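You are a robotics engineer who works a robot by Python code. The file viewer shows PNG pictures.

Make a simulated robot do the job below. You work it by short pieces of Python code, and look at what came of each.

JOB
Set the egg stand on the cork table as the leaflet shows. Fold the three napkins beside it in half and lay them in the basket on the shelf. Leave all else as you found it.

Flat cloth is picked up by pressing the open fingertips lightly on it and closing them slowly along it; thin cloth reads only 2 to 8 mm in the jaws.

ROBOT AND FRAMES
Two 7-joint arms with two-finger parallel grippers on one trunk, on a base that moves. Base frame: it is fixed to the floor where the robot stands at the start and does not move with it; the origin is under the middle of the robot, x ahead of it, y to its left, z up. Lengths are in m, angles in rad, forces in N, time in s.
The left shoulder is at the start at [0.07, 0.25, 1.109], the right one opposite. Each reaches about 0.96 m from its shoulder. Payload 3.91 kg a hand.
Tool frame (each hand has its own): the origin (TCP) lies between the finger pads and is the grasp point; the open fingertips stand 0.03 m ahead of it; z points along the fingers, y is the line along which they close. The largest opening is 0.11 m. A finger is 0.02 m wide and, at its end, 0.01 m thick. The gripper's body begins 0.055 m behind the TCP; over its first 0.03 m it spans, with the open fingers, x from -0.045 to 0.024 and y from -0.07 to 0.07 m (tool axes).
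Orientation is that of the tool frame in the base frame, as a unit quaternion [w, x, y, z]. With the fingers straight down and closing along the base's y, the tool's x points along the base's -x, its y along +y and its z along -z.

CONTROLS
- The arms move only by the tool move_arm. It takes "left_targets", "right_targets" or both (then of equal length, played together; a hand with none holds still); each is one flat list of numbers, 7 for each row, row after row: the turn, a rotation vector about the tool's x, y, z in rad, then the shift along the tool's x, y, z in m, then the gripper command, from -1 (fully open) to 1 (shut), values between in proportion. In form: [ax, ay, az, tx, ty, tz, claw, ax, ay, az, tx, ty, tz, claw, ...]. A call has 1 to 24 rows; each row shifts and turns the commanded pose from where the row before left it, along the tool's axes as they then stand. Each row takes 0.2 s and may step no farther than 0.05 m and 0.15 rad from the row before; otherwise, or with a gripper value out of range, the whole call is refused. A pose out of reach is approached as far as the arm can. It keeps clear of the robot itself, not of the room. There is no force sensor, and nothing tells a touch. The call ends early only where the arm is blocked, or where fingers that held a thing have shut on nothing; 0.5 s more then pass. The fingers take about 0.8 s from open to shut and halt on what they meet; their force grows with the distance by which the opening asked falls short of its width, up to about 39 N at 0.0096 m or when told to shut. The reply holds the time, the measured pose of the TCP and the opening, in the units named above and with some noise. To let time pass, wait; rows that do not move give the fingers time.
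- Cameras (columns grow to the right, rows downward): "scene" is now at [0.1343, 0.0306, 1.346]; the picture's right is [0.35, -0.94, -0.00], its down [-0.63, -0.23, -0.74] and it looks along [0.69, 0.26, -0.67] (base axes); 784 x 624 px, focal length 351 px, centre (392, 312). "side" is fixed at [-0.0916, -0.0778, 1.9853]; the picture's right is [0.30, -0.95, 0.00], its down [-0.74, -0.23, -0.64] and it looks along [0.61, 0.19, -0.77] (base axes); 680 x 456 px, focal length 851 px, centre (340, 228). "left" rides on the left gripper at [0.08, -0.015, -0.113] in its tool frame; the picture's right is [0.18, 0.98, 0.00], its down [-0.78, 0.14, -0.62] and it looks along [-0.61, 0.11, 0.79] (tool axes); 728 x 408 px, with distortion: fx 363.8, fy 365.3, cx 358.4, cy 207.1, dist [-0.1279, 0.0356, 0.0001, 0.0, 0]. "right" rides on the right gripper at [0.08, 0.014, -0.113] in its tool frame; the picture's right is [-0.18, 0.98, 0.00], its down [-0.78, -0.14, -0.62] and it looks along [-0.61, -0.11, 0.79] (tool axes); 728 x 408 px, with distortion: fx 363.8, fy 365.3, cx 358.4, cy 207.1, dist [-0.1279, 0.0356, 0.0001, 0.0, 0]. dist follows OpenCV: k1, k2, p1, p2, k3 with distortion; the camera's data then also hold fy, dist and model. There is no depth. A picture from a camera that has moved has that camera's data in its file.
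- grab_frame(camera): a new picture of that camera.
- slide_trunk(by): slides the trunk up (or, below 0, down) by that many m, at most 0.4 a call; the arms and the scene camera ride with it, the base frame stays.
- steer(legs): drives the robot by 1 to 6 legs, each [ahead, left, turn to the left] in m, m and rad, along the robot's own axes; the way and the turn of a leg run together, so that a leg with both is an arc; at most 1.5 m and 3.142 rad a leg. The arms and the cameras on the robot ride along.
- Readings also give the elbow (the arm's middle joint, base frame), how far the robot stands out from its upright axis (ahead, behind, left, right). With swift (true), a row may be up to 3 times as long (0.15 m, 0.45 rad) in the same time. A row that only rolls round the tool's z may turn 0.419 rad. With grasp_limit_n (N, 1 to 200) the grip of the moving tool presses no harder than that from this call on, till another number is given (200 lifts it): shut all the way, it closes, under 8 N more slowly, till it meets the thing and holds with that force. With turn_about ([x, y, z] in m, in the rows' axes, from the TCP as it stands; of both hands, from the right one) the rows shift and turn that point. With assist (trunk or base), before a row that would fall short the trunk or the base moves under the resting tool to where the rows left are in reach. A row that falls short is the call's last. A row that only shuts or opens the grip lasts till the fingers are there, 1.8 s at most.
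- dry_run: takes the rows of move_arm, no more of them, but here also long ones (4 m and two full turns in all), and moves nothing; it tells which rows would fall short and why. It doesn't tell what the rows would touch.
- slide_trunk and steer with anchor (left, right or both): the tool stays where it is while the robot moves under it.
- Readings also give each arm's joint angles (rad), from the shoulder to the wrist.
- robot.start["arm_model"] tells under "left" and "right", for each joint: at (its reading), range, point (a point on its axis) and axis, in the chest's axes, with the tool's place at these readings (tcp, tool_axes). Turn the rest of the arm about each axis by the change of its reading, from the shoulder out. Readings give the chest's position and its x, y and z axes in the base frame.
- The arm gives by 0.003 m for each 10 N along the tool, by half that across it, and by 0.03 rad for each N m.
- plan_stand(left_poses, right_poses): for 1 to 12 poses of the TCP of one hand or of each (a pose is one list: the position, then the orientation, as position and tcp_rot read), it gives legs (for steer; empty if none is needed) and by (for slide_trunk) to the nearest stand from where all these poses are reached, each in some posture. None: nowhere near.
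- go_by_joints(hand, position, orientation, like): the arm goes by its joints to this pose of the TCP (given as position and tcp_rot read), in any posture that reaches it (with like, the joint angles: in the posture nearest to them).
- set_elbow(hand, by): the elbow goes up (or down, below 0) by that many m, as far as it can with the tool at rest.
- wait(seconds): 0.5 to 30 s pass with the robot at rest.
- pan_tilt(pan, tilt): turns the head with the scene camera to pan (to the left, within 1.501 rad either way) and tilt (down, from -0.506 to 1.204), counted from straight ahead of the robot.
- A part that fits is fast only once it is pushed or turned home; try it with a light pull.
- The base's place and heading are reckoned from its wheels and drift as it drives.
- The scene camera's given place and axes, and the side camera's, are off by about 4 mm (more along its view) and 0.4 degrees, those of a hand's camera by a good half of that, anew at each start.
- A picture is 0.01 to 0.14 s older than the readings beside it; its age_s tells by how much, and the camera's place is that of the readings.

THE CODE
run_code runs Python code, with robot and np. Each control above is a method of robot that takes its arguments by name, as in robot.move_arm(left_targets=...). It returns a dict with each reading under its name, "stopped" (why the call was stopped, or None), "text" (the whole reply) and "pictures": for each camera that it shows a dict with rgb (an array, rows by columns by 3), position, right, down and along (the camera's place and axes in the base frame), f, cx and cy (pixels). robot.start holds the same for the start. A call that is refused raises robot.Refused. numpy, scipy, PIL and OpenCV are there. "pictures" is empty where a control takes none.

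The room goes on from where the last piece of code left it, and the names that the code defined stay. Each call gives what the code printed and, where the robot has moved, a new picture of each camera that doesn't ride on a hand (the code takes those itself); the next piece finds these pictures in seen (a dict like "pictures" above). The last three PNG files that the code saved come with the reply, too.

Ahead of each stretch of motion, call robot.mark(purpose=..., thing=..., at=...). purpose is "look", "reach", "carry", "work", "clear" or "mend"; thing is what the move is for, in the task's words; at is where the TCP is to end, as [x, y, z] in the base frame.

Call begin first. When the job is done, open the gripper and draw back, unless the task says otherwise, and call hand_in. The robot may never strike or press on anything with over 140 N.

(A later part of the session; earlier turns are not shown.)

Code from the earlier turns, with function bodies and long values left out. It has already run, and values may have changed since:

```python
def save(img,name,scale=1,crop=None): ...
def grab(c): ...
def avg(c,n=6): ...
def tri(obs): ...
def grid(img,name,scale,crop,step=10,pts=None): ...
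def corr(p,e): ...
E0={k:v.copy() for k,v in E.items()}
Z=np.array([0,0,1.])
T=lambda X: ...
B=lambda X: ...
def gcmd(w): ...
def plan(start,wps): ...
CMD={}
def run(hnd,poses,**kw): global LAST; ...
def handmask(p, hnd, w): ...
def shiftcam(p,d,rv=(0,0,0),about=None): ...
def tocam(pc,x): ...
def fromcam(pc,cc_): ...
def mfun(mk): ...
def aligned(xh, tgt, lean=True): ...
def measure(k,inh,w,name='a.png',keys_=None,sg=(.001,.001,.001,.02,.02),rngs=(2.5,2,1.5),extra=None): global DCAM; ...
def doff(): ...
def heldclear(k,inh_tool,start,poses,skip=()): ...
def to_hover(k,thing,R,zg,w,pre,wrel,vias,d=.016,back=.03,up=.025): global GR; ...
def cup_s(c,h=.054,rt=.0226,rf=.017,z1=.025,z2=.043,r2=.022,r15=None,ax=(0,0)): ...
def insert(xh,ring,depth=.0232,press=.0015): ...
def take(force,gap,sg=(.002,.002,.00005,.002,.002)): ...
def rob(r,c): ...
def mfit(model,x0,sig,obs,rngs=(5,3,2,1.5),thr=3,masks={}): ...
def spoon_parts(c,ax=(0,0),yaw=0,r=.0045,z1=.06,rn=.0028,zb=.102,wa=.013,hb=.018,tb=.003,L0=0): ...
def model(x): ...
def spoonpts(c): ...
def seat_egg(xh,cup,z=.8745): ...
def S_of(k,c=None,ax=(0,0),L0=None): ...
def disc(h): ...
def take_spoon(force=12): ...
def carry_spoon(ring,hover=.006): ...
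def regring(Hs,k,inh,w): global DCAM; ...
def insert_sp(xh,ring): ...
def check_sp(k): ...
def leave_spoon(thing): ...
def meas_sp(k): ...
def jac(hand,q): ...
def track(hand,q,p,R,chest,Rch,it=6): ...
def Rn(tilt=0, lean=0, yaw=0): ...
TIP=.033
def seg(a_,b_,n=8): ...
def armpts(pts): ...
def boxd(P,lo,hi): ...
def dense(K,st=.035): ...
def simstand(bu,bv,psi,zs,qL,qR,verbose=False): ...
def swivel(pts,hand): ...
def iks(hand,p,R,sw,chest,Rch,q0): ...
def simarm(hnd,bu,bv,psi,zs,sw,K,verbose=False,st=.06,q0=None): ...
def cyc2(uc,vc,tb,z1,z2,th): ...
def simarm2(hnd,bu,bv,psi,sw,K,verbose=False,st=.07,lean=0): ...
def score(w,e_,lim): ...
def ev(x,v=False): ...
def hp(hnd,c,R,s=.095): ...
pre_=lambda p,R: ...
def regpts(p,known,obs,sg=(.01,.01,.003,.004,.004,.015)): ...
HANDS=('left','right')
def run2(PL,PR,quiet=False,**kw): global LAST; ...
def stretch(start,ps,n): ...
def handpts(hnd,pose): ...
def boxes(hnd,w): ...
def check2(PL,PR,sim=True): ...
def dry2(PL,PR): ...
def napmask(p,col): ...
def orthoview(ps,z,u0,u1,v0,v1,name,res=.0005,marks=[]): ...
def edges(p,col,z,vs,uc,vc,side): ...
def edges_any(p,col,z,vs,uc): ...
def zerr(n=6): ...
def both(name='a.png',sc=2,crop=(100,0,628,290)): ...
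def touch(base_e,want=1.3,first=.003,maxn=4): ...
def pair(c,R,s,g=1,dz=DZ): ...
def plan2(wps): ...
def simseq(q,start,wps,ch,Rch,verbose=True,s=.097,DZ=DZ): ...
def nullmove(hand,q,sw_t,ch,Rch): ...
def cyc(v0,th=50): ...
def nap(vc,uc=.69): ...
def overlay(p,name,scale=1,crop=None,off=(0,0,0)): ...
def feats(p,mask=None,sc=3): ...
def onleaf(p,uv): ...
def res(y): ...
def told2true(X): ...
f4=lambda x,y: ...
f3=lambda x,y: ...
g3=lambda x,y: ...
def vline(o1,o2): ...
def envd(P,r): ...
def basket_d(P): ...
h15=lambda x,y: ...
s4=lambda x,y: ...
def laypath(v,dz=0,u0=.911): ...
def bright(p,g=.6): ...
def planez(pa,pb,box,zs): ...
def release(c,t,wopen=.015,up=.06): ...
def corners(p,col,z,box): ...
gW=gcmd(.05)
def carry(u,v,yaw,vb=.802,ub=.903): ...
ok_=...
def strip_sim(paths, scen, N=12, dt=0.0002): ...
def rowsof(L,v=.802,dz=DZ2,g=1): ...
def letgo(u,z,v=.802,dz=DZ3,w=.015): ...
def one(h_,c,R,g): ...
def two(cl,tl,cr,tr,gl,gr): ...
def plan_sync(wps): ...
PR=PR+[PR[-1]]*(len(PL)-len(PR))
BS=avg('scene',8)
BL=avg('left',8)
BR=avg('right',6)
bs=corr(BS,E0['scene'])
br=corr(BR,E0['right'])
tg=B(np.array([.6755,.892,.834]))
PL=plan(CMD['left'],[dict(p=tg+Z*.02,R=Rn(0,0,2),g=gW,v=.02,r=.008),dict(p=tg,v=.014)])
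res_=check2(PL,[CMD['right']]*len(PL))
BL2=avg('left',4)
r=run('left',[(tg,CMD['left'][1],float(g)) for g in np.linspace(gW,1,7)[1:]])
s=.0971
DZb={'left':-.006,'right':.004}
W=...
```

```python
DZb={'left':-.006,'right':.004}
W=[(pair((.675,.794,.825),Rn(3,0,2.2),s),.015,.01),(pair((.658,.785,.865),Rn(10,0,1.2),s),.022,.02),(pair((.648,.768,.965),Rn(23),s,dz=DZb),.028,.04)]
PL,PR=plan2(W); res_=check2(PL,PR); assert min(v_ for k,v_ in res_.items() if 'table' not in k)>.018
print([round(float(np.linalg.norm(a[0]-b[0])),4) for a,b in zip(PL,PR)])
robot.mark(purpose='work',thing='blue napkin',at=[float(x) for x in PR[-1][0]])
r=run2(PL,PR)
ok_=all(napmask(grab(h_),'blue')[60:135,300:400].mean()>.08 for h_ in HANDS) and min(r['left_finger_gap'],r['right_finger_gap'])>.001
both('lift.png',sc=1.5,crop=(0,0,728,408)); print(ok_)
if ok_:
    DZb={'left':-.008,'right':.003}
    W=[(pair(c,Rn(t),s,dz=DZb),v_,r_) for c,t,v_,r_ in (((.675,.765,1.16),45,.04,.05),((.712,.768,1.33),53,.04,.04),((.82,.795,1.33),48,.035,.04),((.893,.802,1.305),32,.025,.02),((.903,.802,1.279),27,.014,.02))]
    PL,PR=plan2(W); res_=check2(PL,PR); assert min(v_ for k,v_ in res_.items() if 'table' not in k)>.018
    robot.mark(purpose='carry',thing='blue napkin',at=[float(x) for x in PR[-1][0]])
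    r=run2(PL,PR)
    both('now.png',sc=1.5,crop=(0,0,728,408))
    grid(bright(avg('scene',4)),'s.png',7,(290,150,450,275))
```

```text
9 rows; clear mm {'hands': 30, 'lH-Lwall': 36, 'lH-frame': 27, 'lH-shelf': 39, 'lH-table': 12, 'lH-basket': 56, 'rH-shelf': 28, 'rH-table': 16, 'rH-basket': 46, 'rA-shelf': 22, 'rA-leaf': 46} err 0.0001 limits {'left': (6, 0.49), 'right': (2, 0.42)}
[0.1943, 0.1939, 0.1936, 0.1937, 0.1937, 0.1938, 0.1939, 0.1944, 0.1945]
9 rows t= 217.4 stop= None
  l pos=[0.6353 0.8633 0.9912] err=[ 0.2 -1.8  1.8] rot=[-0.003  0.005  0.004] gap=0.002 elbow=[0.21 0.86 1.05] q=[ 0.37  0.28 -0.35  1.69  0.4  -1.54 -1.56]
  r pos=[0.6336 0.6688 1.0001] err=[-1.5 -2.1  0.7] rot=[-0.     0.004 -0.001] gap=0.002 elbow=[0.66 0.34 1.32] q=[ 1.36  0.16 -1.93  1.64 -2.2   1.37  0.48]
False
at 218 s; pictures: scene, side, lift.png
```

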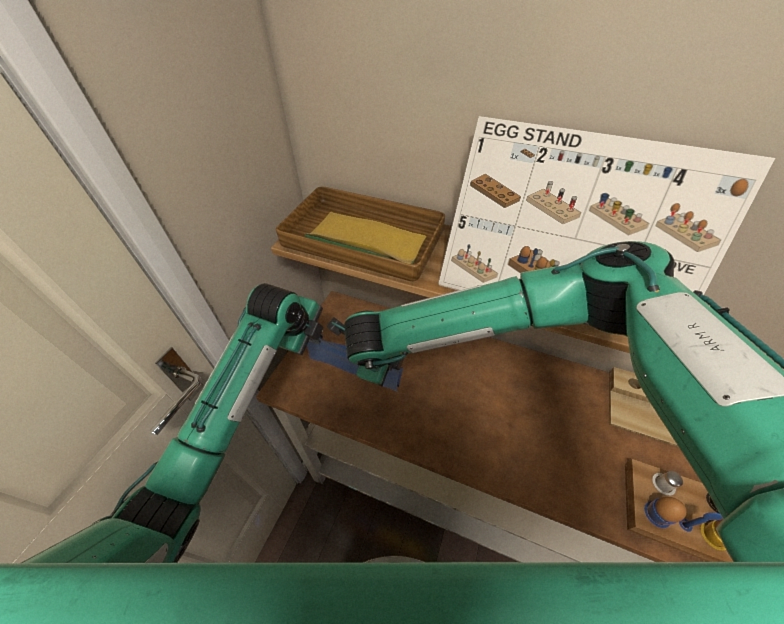

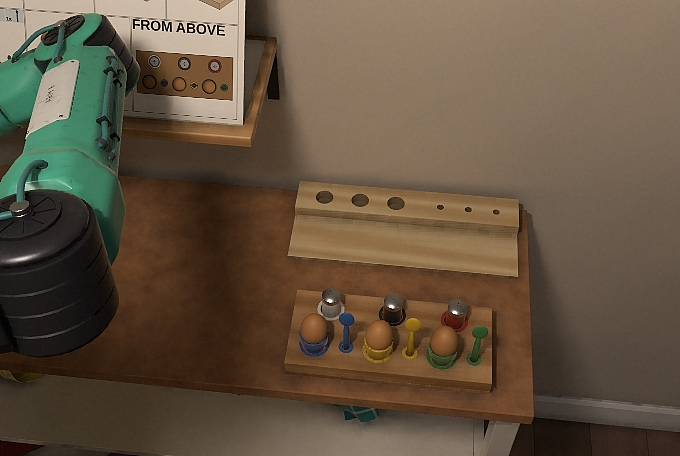

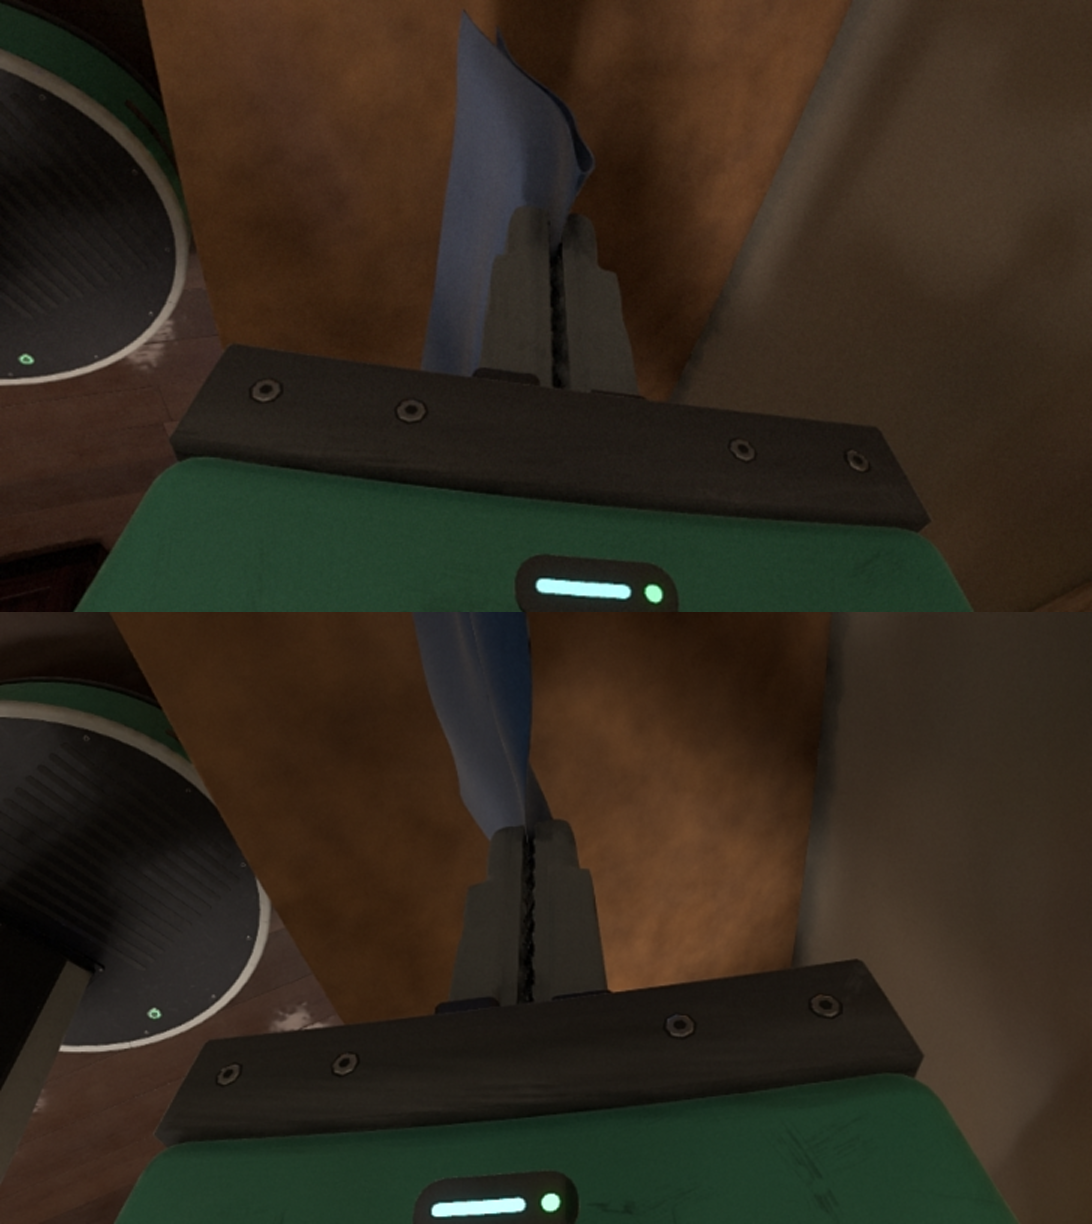

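```python
DZb={'left':-.009,'right':.002}
W=[(pair(c,Rn(t),s,dz=DZb),v_,r_) for c,t,v_,r_ in (((.675,.765,1.16),45,.04,.05),((.712,.768,1.33),53,.04,.04),((.82,.795,1.33),48,.035,.04),((.893,.802,1.305),32,.025,.02),((.902,.802,1.277),27,.014,.02))]
PL,PR=plan2(W); res_=check2(PL,PR); dry2(PL,PR); assert min(v_ for k,v_ in res_.items() if 'table' not in k)>.018
robot.mark(purpose='carry',thing='blue napkin',at=[float(x) for x in PR[-1][0]])
r=run2(PL,PR)
both('now.png',sc=1.5,crop=(0,0,728,408))
MS=avg('scene',5); MR=avg('right',5); ML=avg('left',5)
grid(bright(MS),'s.png',7,(290,150,450,275)); grid(bright(ML,.5),'l.png',6,(245,0,415,130))
```

```text
19 rows; clear mm {'hands': 30, 'lH-Lwall': 29, 'lH-frame': 33, 'lH-back': 42, 'lH-shelf': 54, 'lH-basket': 54, 'rH-back': 42, 'rH-shelf': 56, 'rH-leaf': 55, 'rH-basket': 55} err 0.0002 limits {'left': (6, 0.34), 'right': (6, 0.25)}
every row is in reach
19 rows t= 222.9 stop= None
  l pos=[0.888  0.8974 1.2986] err=[ 1.  -1.7  1.2] rot=[0.003 0.001 0.005] gap=0.002 elbow=[0.46 0.85 1.32] q=[ 1.3   0.02 -0.38  0.8   0.46 -1.57 -1.66]
  r pos=[0.8873 0.7032 1.3087] err=[ 0.3 -1.7  0.3] rot=[ 0.001  0.005 -0.002] gap=0.002 elbow=[0.67 0.35 1.47] q=[ 1.73  0.14 -1.65  1.03 -1.86  1.46 -0.28]
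at 224 s; pictures: scene, side, now.png, s.png, l.png
```

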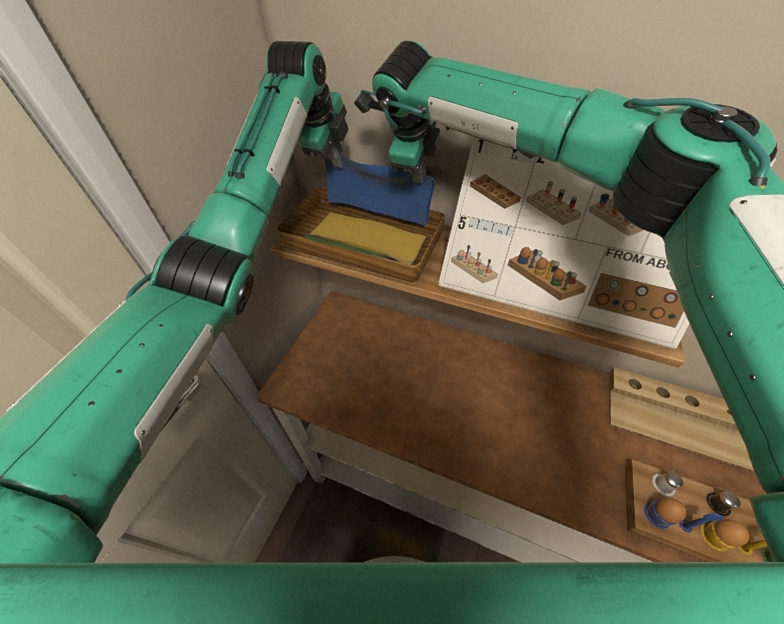

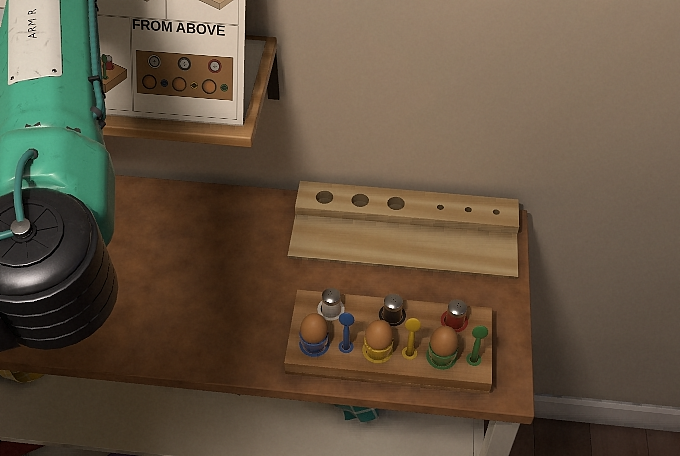

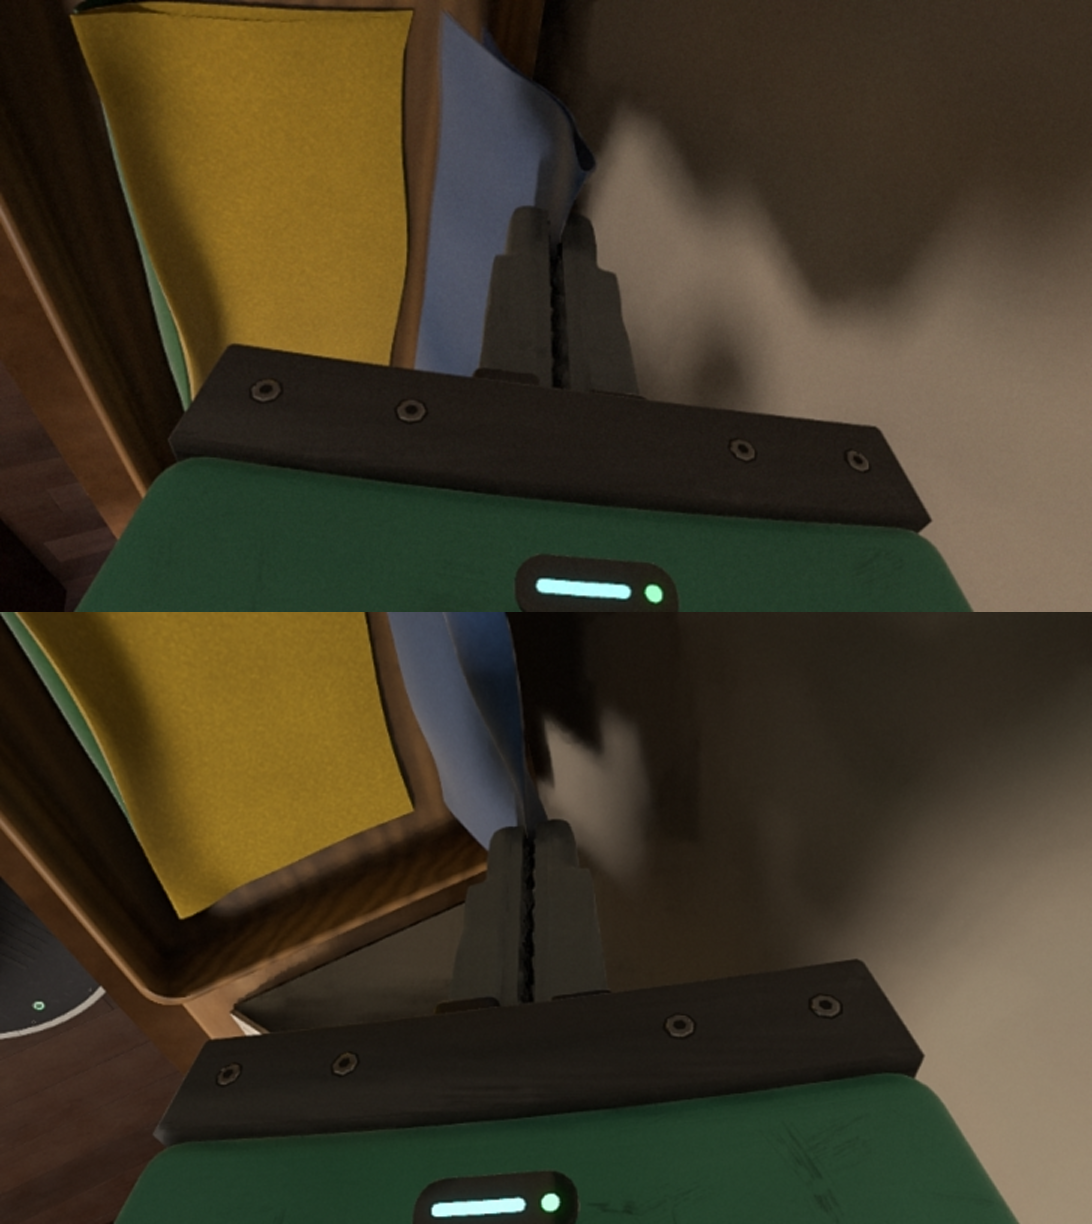

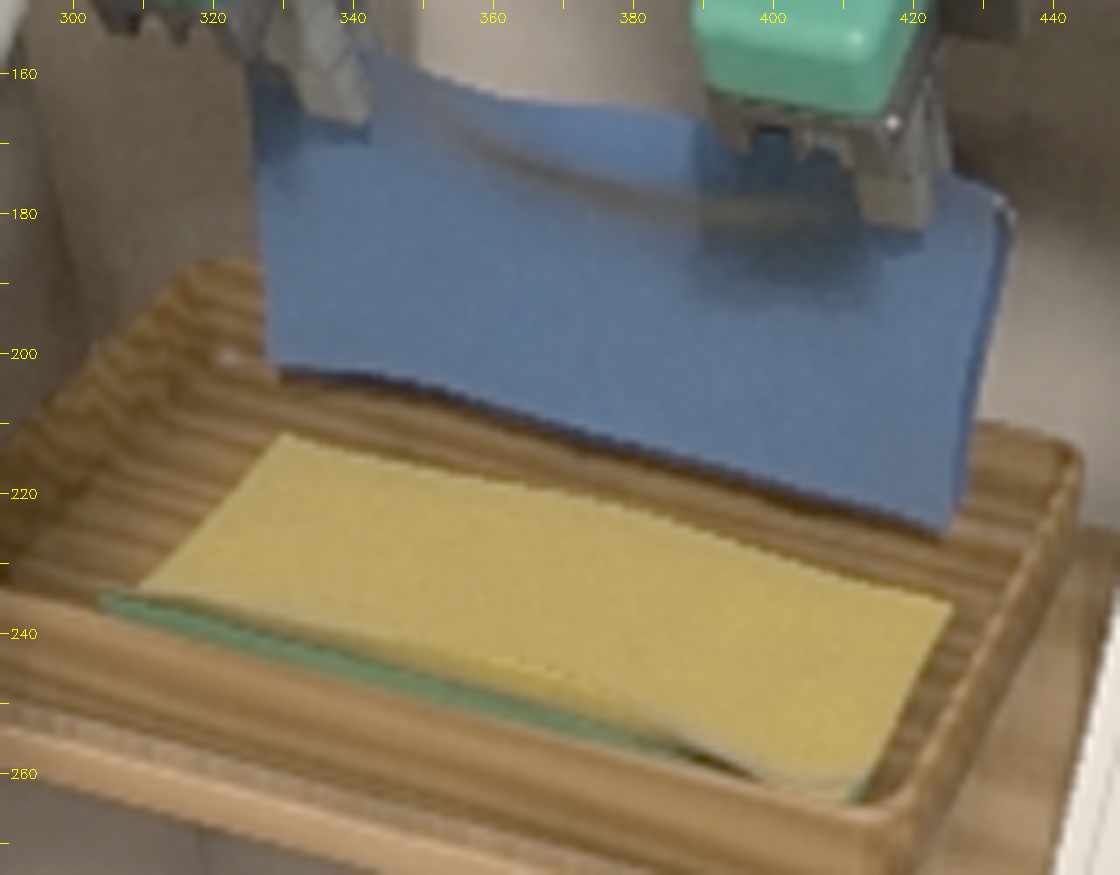

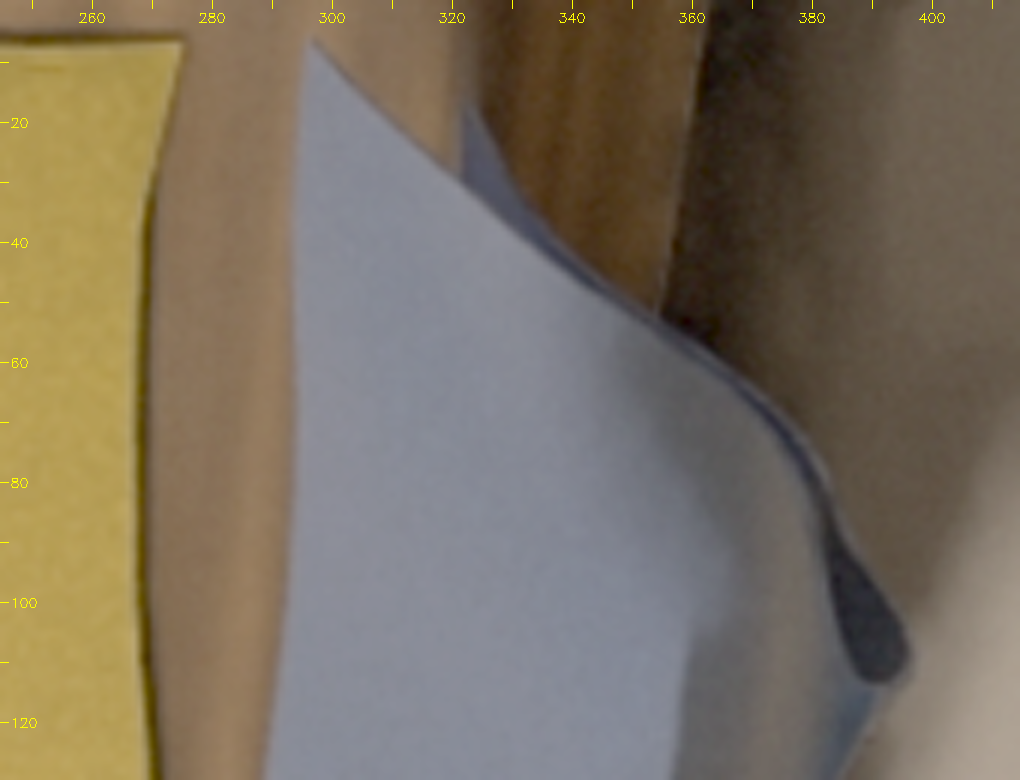

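```python
ms=corr(MS,E0['scene']); ml=corr(ML,E0['left']); mr=corr(MR,E0['right']); Xc={}
for n_,a_,c_,b_ in (('bL',(328,201.5),ml,(296.5,5.5)),('yL',(330,211.3),ml,(275.3,6)),('bR',(425.5,226),mr,h15(446,193)),('yR',(425.5,236),mr,h15(414,198))):
    X,e=tri([(ms,np.array(a_)),(c_,np.array(b_))]); Xc[n_]=T(X); print(n_,T(X),e)
gapL=Xc['bL'][2]-Xc['yL'][2]; gapR=Xc['bR'][2]-Xc['yR'][2]; print(gapL,gapR)
assert .016<gapL<.03 and .014<gapR<.026
zt=1.2545; DZ4={'left':1.268-gapL-.0045-zt,'right':1.279-gapR-.004-zt}; print(DZ4)
PL,PR=rowsof([(.902,1.269,26.5),(.902,1.258,25.5),(.902,zt,25),(.879,1.2525,23),(.856,1.240,21),(.843,1.227,20)],dz=DZ4)
res_=check2(PL,PR)
robot.mark(purpose='carry',thing='blue napkin',at=[float(x) for x in pair((.79,.802,1.17),Rn(19),s)['right']['p']])
r=run2(PL,PR)
both('now.png',sc=1.5,crop=(0,0,728,408))
grid(bright(avg('left',4),.5),'l.png',5,(270,0,470,140)); grid(bright(avg('scene',4)),'s.png',7,(290,170,450,275))
```

```text
bL [0.9024 0.9356 1.1655] [array([-1.5,  0.9]), array([4.9, 5.6])]
yL [0.8962 0.9302 1.1433] [array([-1.5,  0.9]), array([4.7, 5.4])]
bR [0.9016 0.6797 1.1663] [array([ 0.7, -0.4]), array([-2. , -1.5])]
yR [0.889  0.6749 1.1483] [array([ 0.4, -0.2]), array([-1. , -0.7])]
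0.022243698757839603 0.017966833378201263
{'left': np.float64(-0.013243698757839484), 'right': np.float64(0.0025331666217986992)}
6 rows; clear mm {'hands': 30, 'lH-Lwall': 29, 'lH-back': 38, 'rH-back': 38, 'rH-leaf': 55, 'rH-basket': 58} err 0.0002 limits {'left': (6, 0.28), 'right': (6, 0.52)}
6 rows t= 225.3 stop= None
  l pos=[0.8319 0.8976 1.2467] err=[ 0.2 -1.5  1.9] rot=[0.002 0.005 0.005] gap=0.002 elbow=[0.43 0.87 1.26] q=[ 1.14  0.09 -0.39  1.03  0.47 -1.74 -1.62]
  r pos=[0.8314 0.7024 1.2612] err=[-0.3 -2.5  0.7] rot=[ 0.     0.002 -0.001] gap=0.002 elbow=[0.67 0.34 1.45] q=[ 1.67  0.18 -1.64  1.18 -1.81  1.5  -0.16]
at 226 s; pictures: scene, side, now.png, l.png, s.png
```

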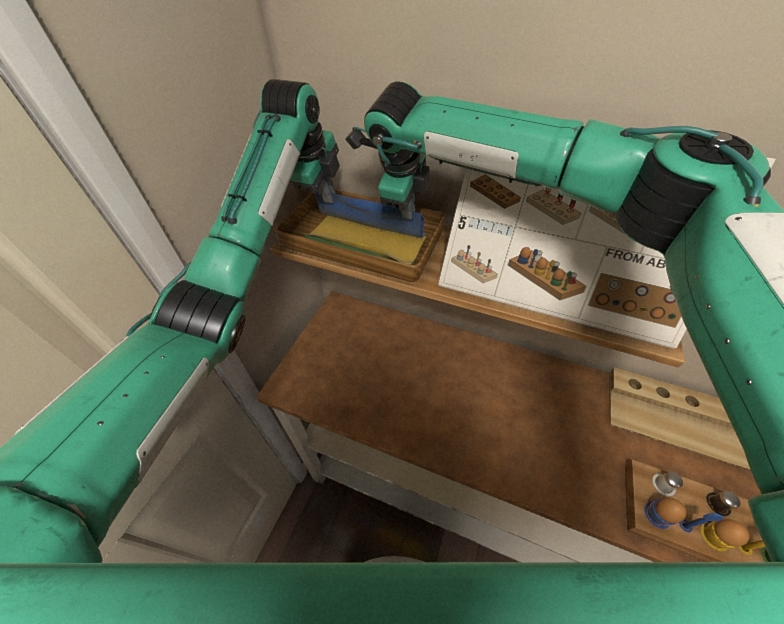

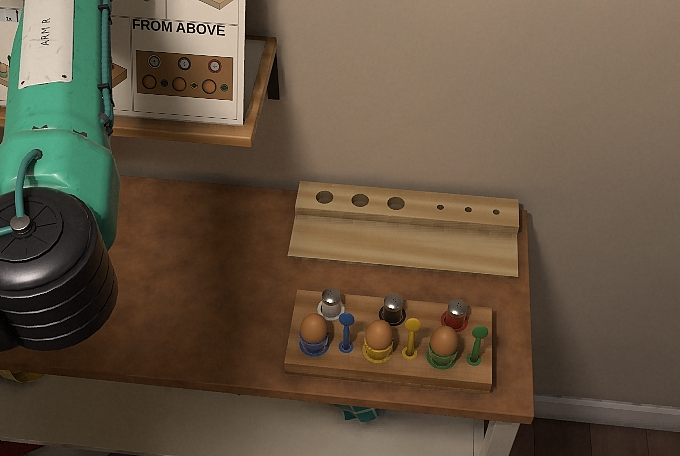

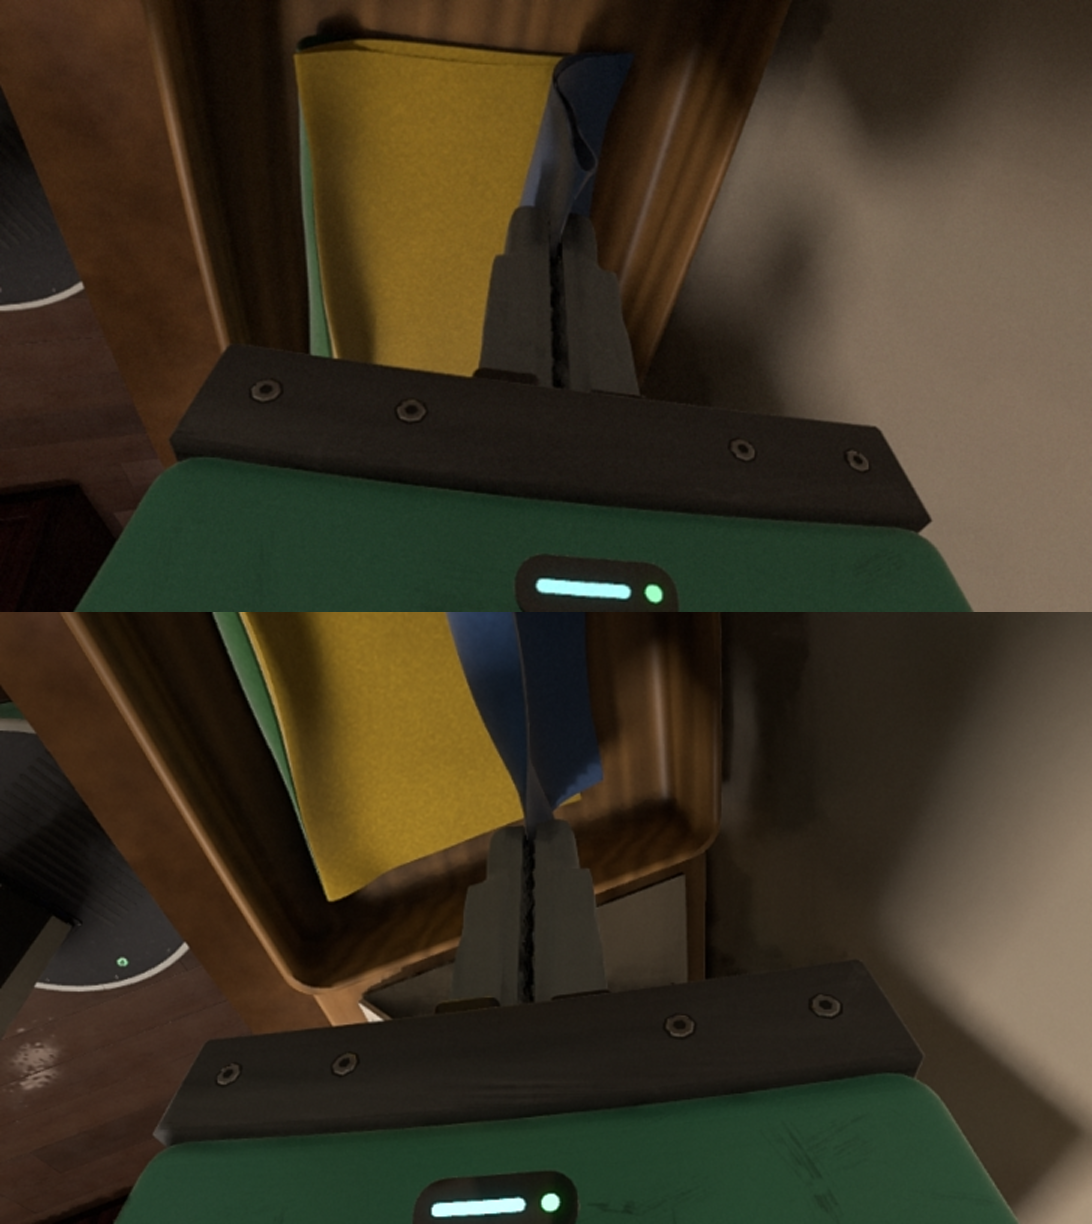

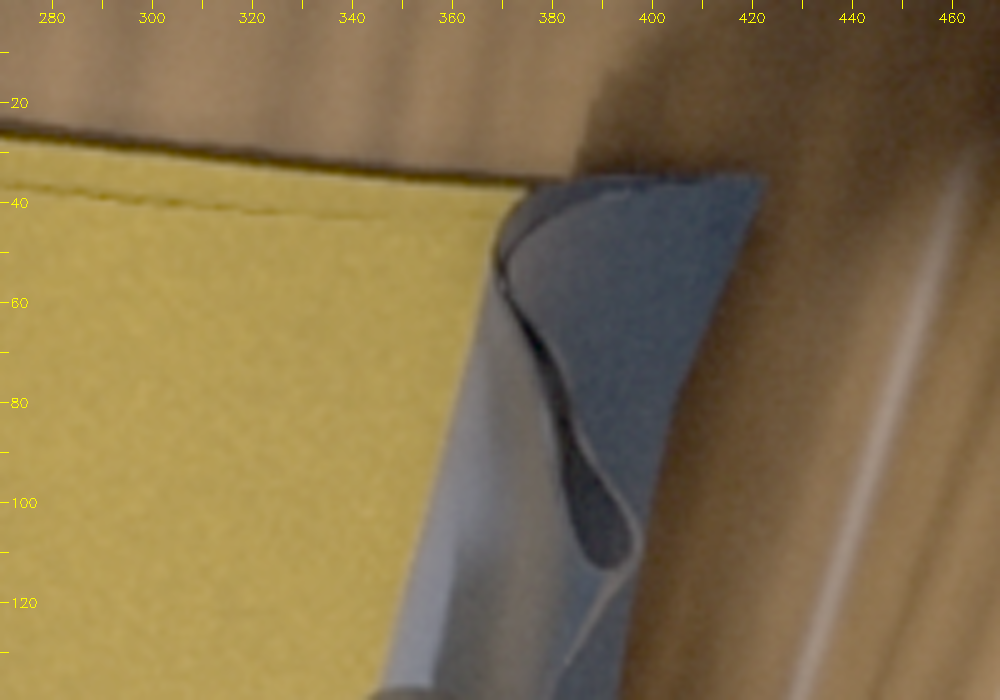

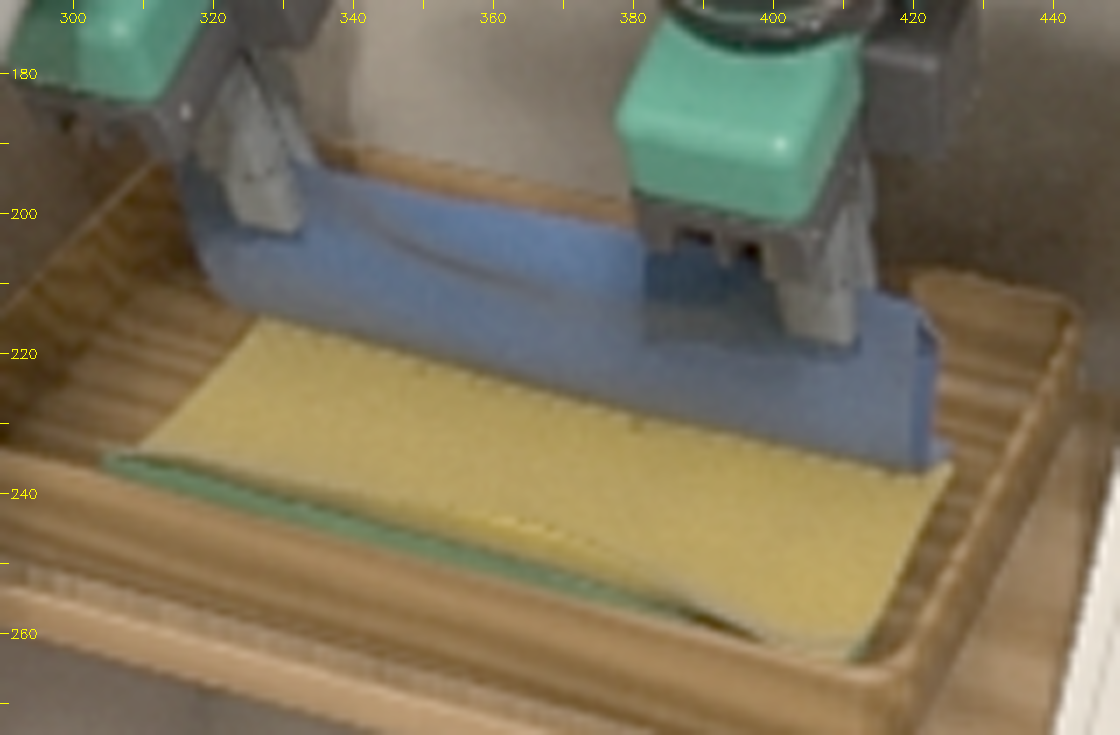

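```python
def tip(h_,u,z,t,g=1,v=.802):
    R=Rn(t); return (B(np.array([u,v+(s if h_=='left' else -s),z]))-R[:,2]*TIP,R,g)
PL=[tip('left',*x) for x in ((.836,1.207,20.5),(.826,1.195,21.5),(.816,1.184,23),(.807,1.175,24),(.800,1.169,25),(.796,1.166,25))]
PR=[tip('right',*x) for x in ((.835,1.221,20),(.822,1.207,20),(.810,1.194,20),(.799,1.183,20),(.791,1.175,20),(.787,1.171,20))]
res_=check2(PL,PR); print([round(float(np.linalg.norm(a[0]+a[1][:,2]*TIP-b[0]-b[1][:,2]*TIP)),4) for a,b in zip(PL,PR)])
r=run2(PL,PR)
both('now.png',sc=1.5,crop=(0,0,728,408))
grid(bright(avg('left',4),.5),'l.png',5,(320,50,560,200)); grid(bright(avg('scene',4)),'s.png',7,(280,180,450,285))
```

```text
6 rows; clear mm {'hands': 30, 'lH-Lwall': 29, 'lH-shelf': 23, 'lH-basket': 19, 'rH-shelf': 29, 'rH-leaf': 55, 'rH-basket': 15} err 0.0002 limits {'left': (6, 0.28), 'right': (6, 0.52)}
[0.1947, 0.1946, 0.1945, 0.1945, 0.1945, 0.1945]
6 rows t= 227.4 stop= None
  l pos=[0.7824 0.898  1.198 ] err=[ 0.4 -1.1  2.1] rot=[-0.002  0.004  0.006] gap=0.002 elbow=[0.38 0.88 1.18] q=[ 0.92  0.16 -0.35  1.34  0.46 -1.72 -1.59]
  r pos=[0.7751 0.7037 1.2023] err=[-0.6 -1.2  0.3] rot=[ 0.     0.002 -0.001] gap=0.002 elbow=[0.68 0.33 1.42] q=[ 1.6   0.2  -1.68  1.36 -1.87  1.47  0.02]
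at 227 s; pictures: scene, side, now.png, l.png, s.png
```

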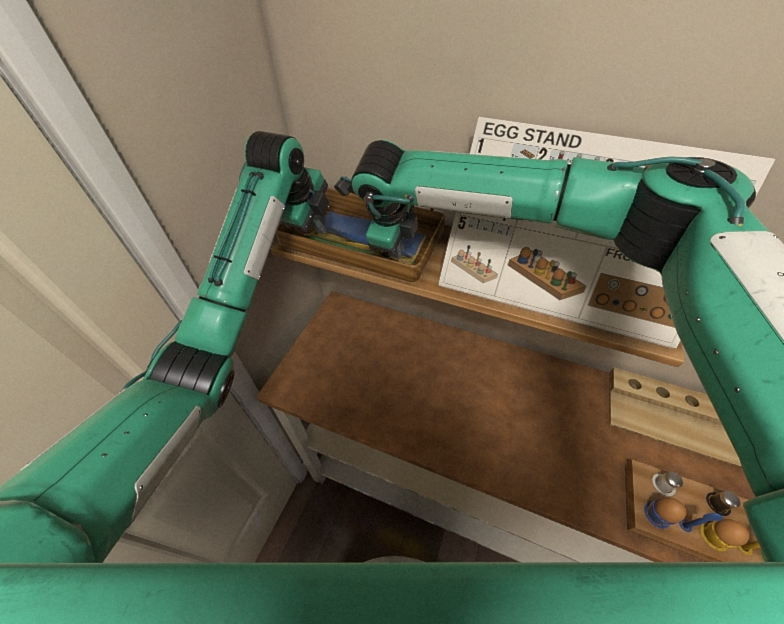

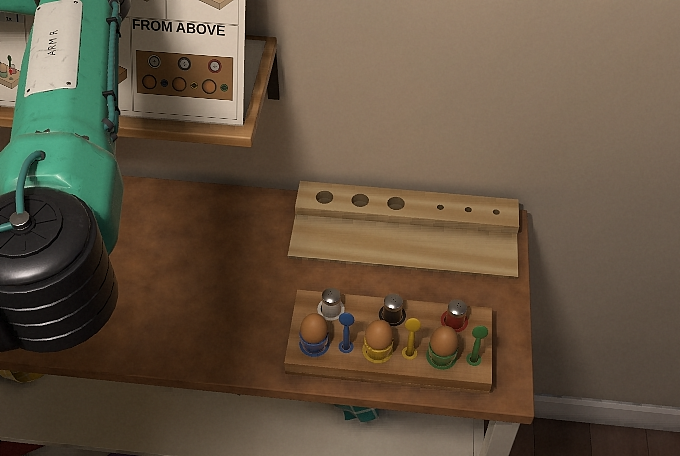

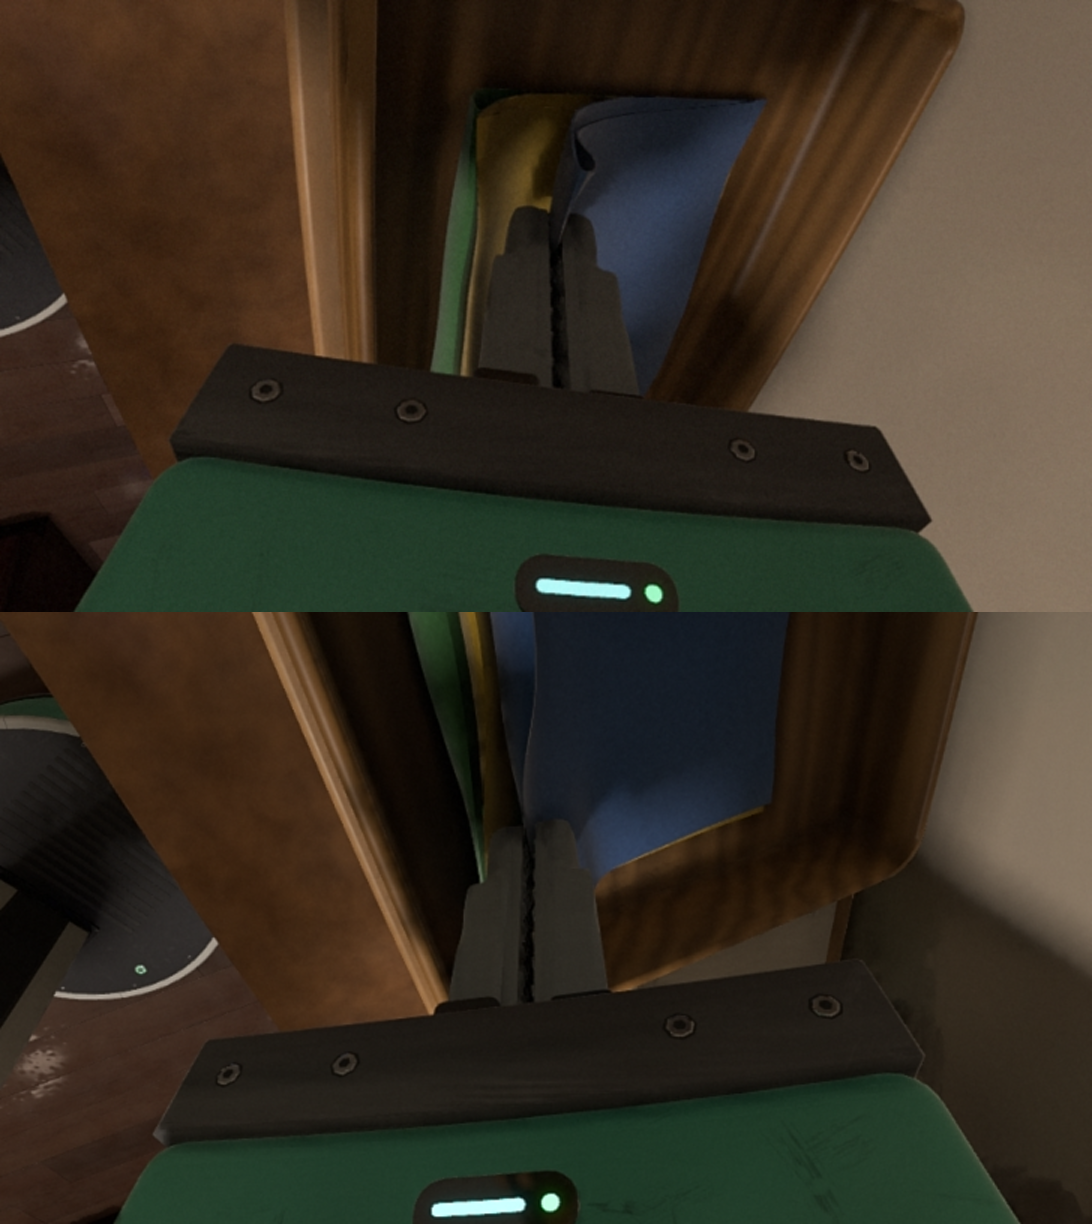

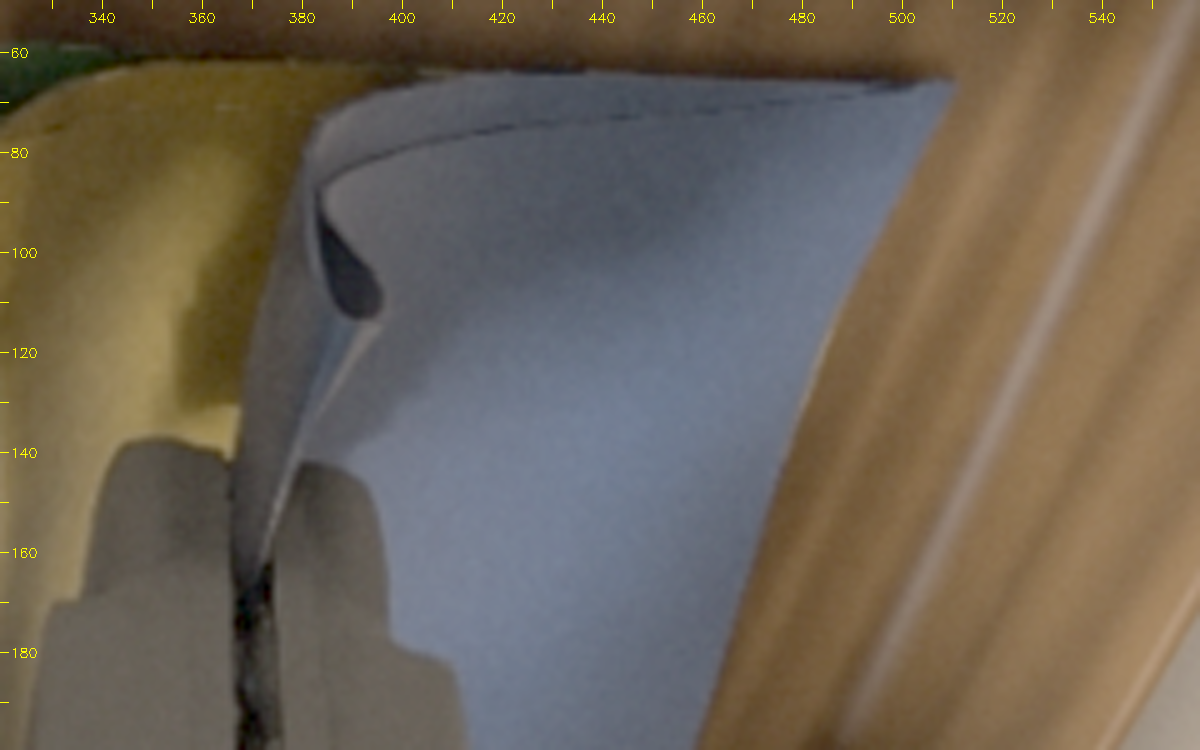

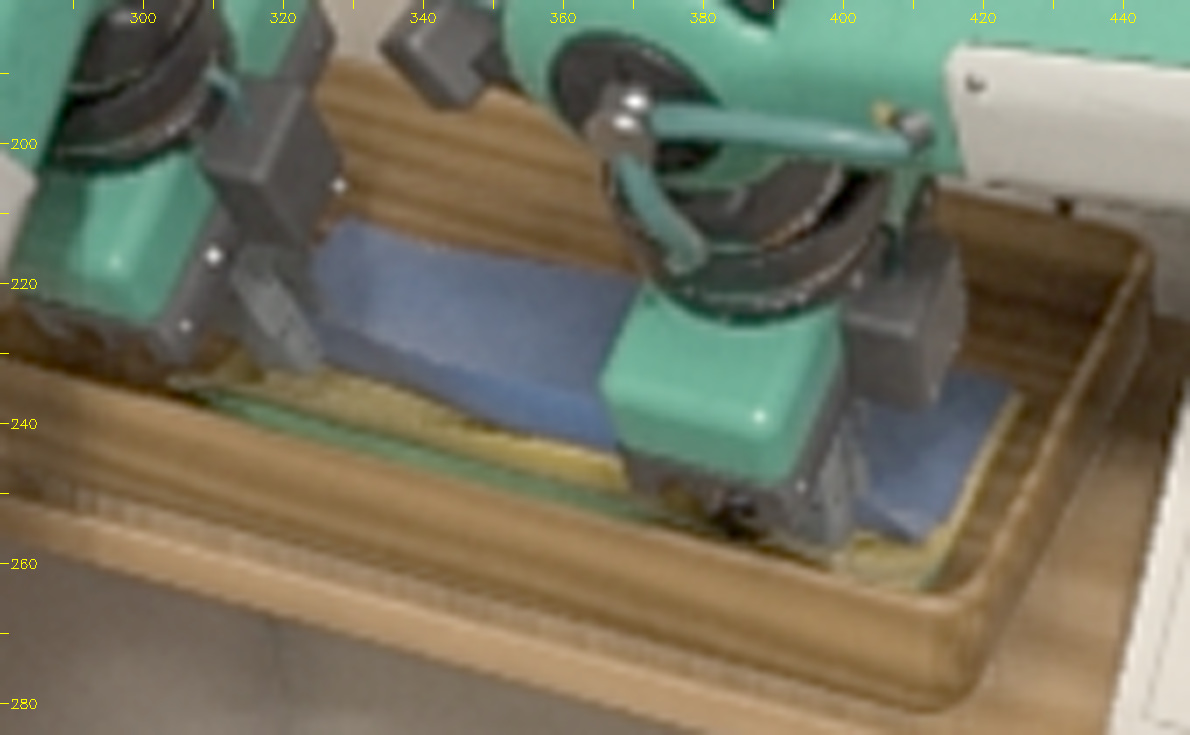

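```python
gl_=gcmd(.02); gr_=gcmd(.015)
PL=[tip('left',u,z,t,gl_) for u,z,t in ((.795,1.166,25),(.793,1.172,25),(.789,1.185,25.5),(.784,1.204,27),(.779,1.224,29))]
PR=[tip('right',u,z,t,gr_) for u,z,t in ((.786,1.171,20),(.786,1.177,20),(.785,1.189,21),(.783,1.208,24),(.779,1.228,28))]
check2(PL,PR)
robot.mark(purpose='clear',thing='blue napkin',at=[float(x) for x in PR[-1][0]])
r=run2(PL,PR)
both('now.png',sc=1.5,crop=(0,0,728,408))
grid(bright(avg('left',4),.5),'l.png',5,(260,0,500,150)); grid(bright(avg('scene',4)),'s.png',7,(280,180,450,285))
```

```text
5 rows; clear mm {'hands': 30, 'lH-Lwall': 29, 'lH-shelf': 19, 'lH-basket': 9, 'rH-shelf': 27, 'rH-leaf': 55, 'rH-basket': 6} err 0.0001 limits {'left': (6, 0.23), 'right': (6, 0.48)}
5 rows t= 229.3 stop= None
  l pos=[0.7634 0.8981 1.2543] err=[ 0.4 -1.   1.4] rot=[-0.     0.005  0.001] gap=0.0199 elbow=[0.38 0.89 1.19] q=[ 0.94  0.18 -0.32  1.46  0.49 -1.8  -1.57]
  r pos=[0.764  0.7035 1.2573] err=[ 0.5 -1.4  0.2] rot=[ 0.003  0.004 -0.   ] gap=0.0148 elbow=[0.68 0.33 1.45] q=[ 1.7   0.2  -1.69  1.46 -1.93  1.53  0.1 ]
at 229 s; pictures: scene, side, now.png, l.png, s.png
```

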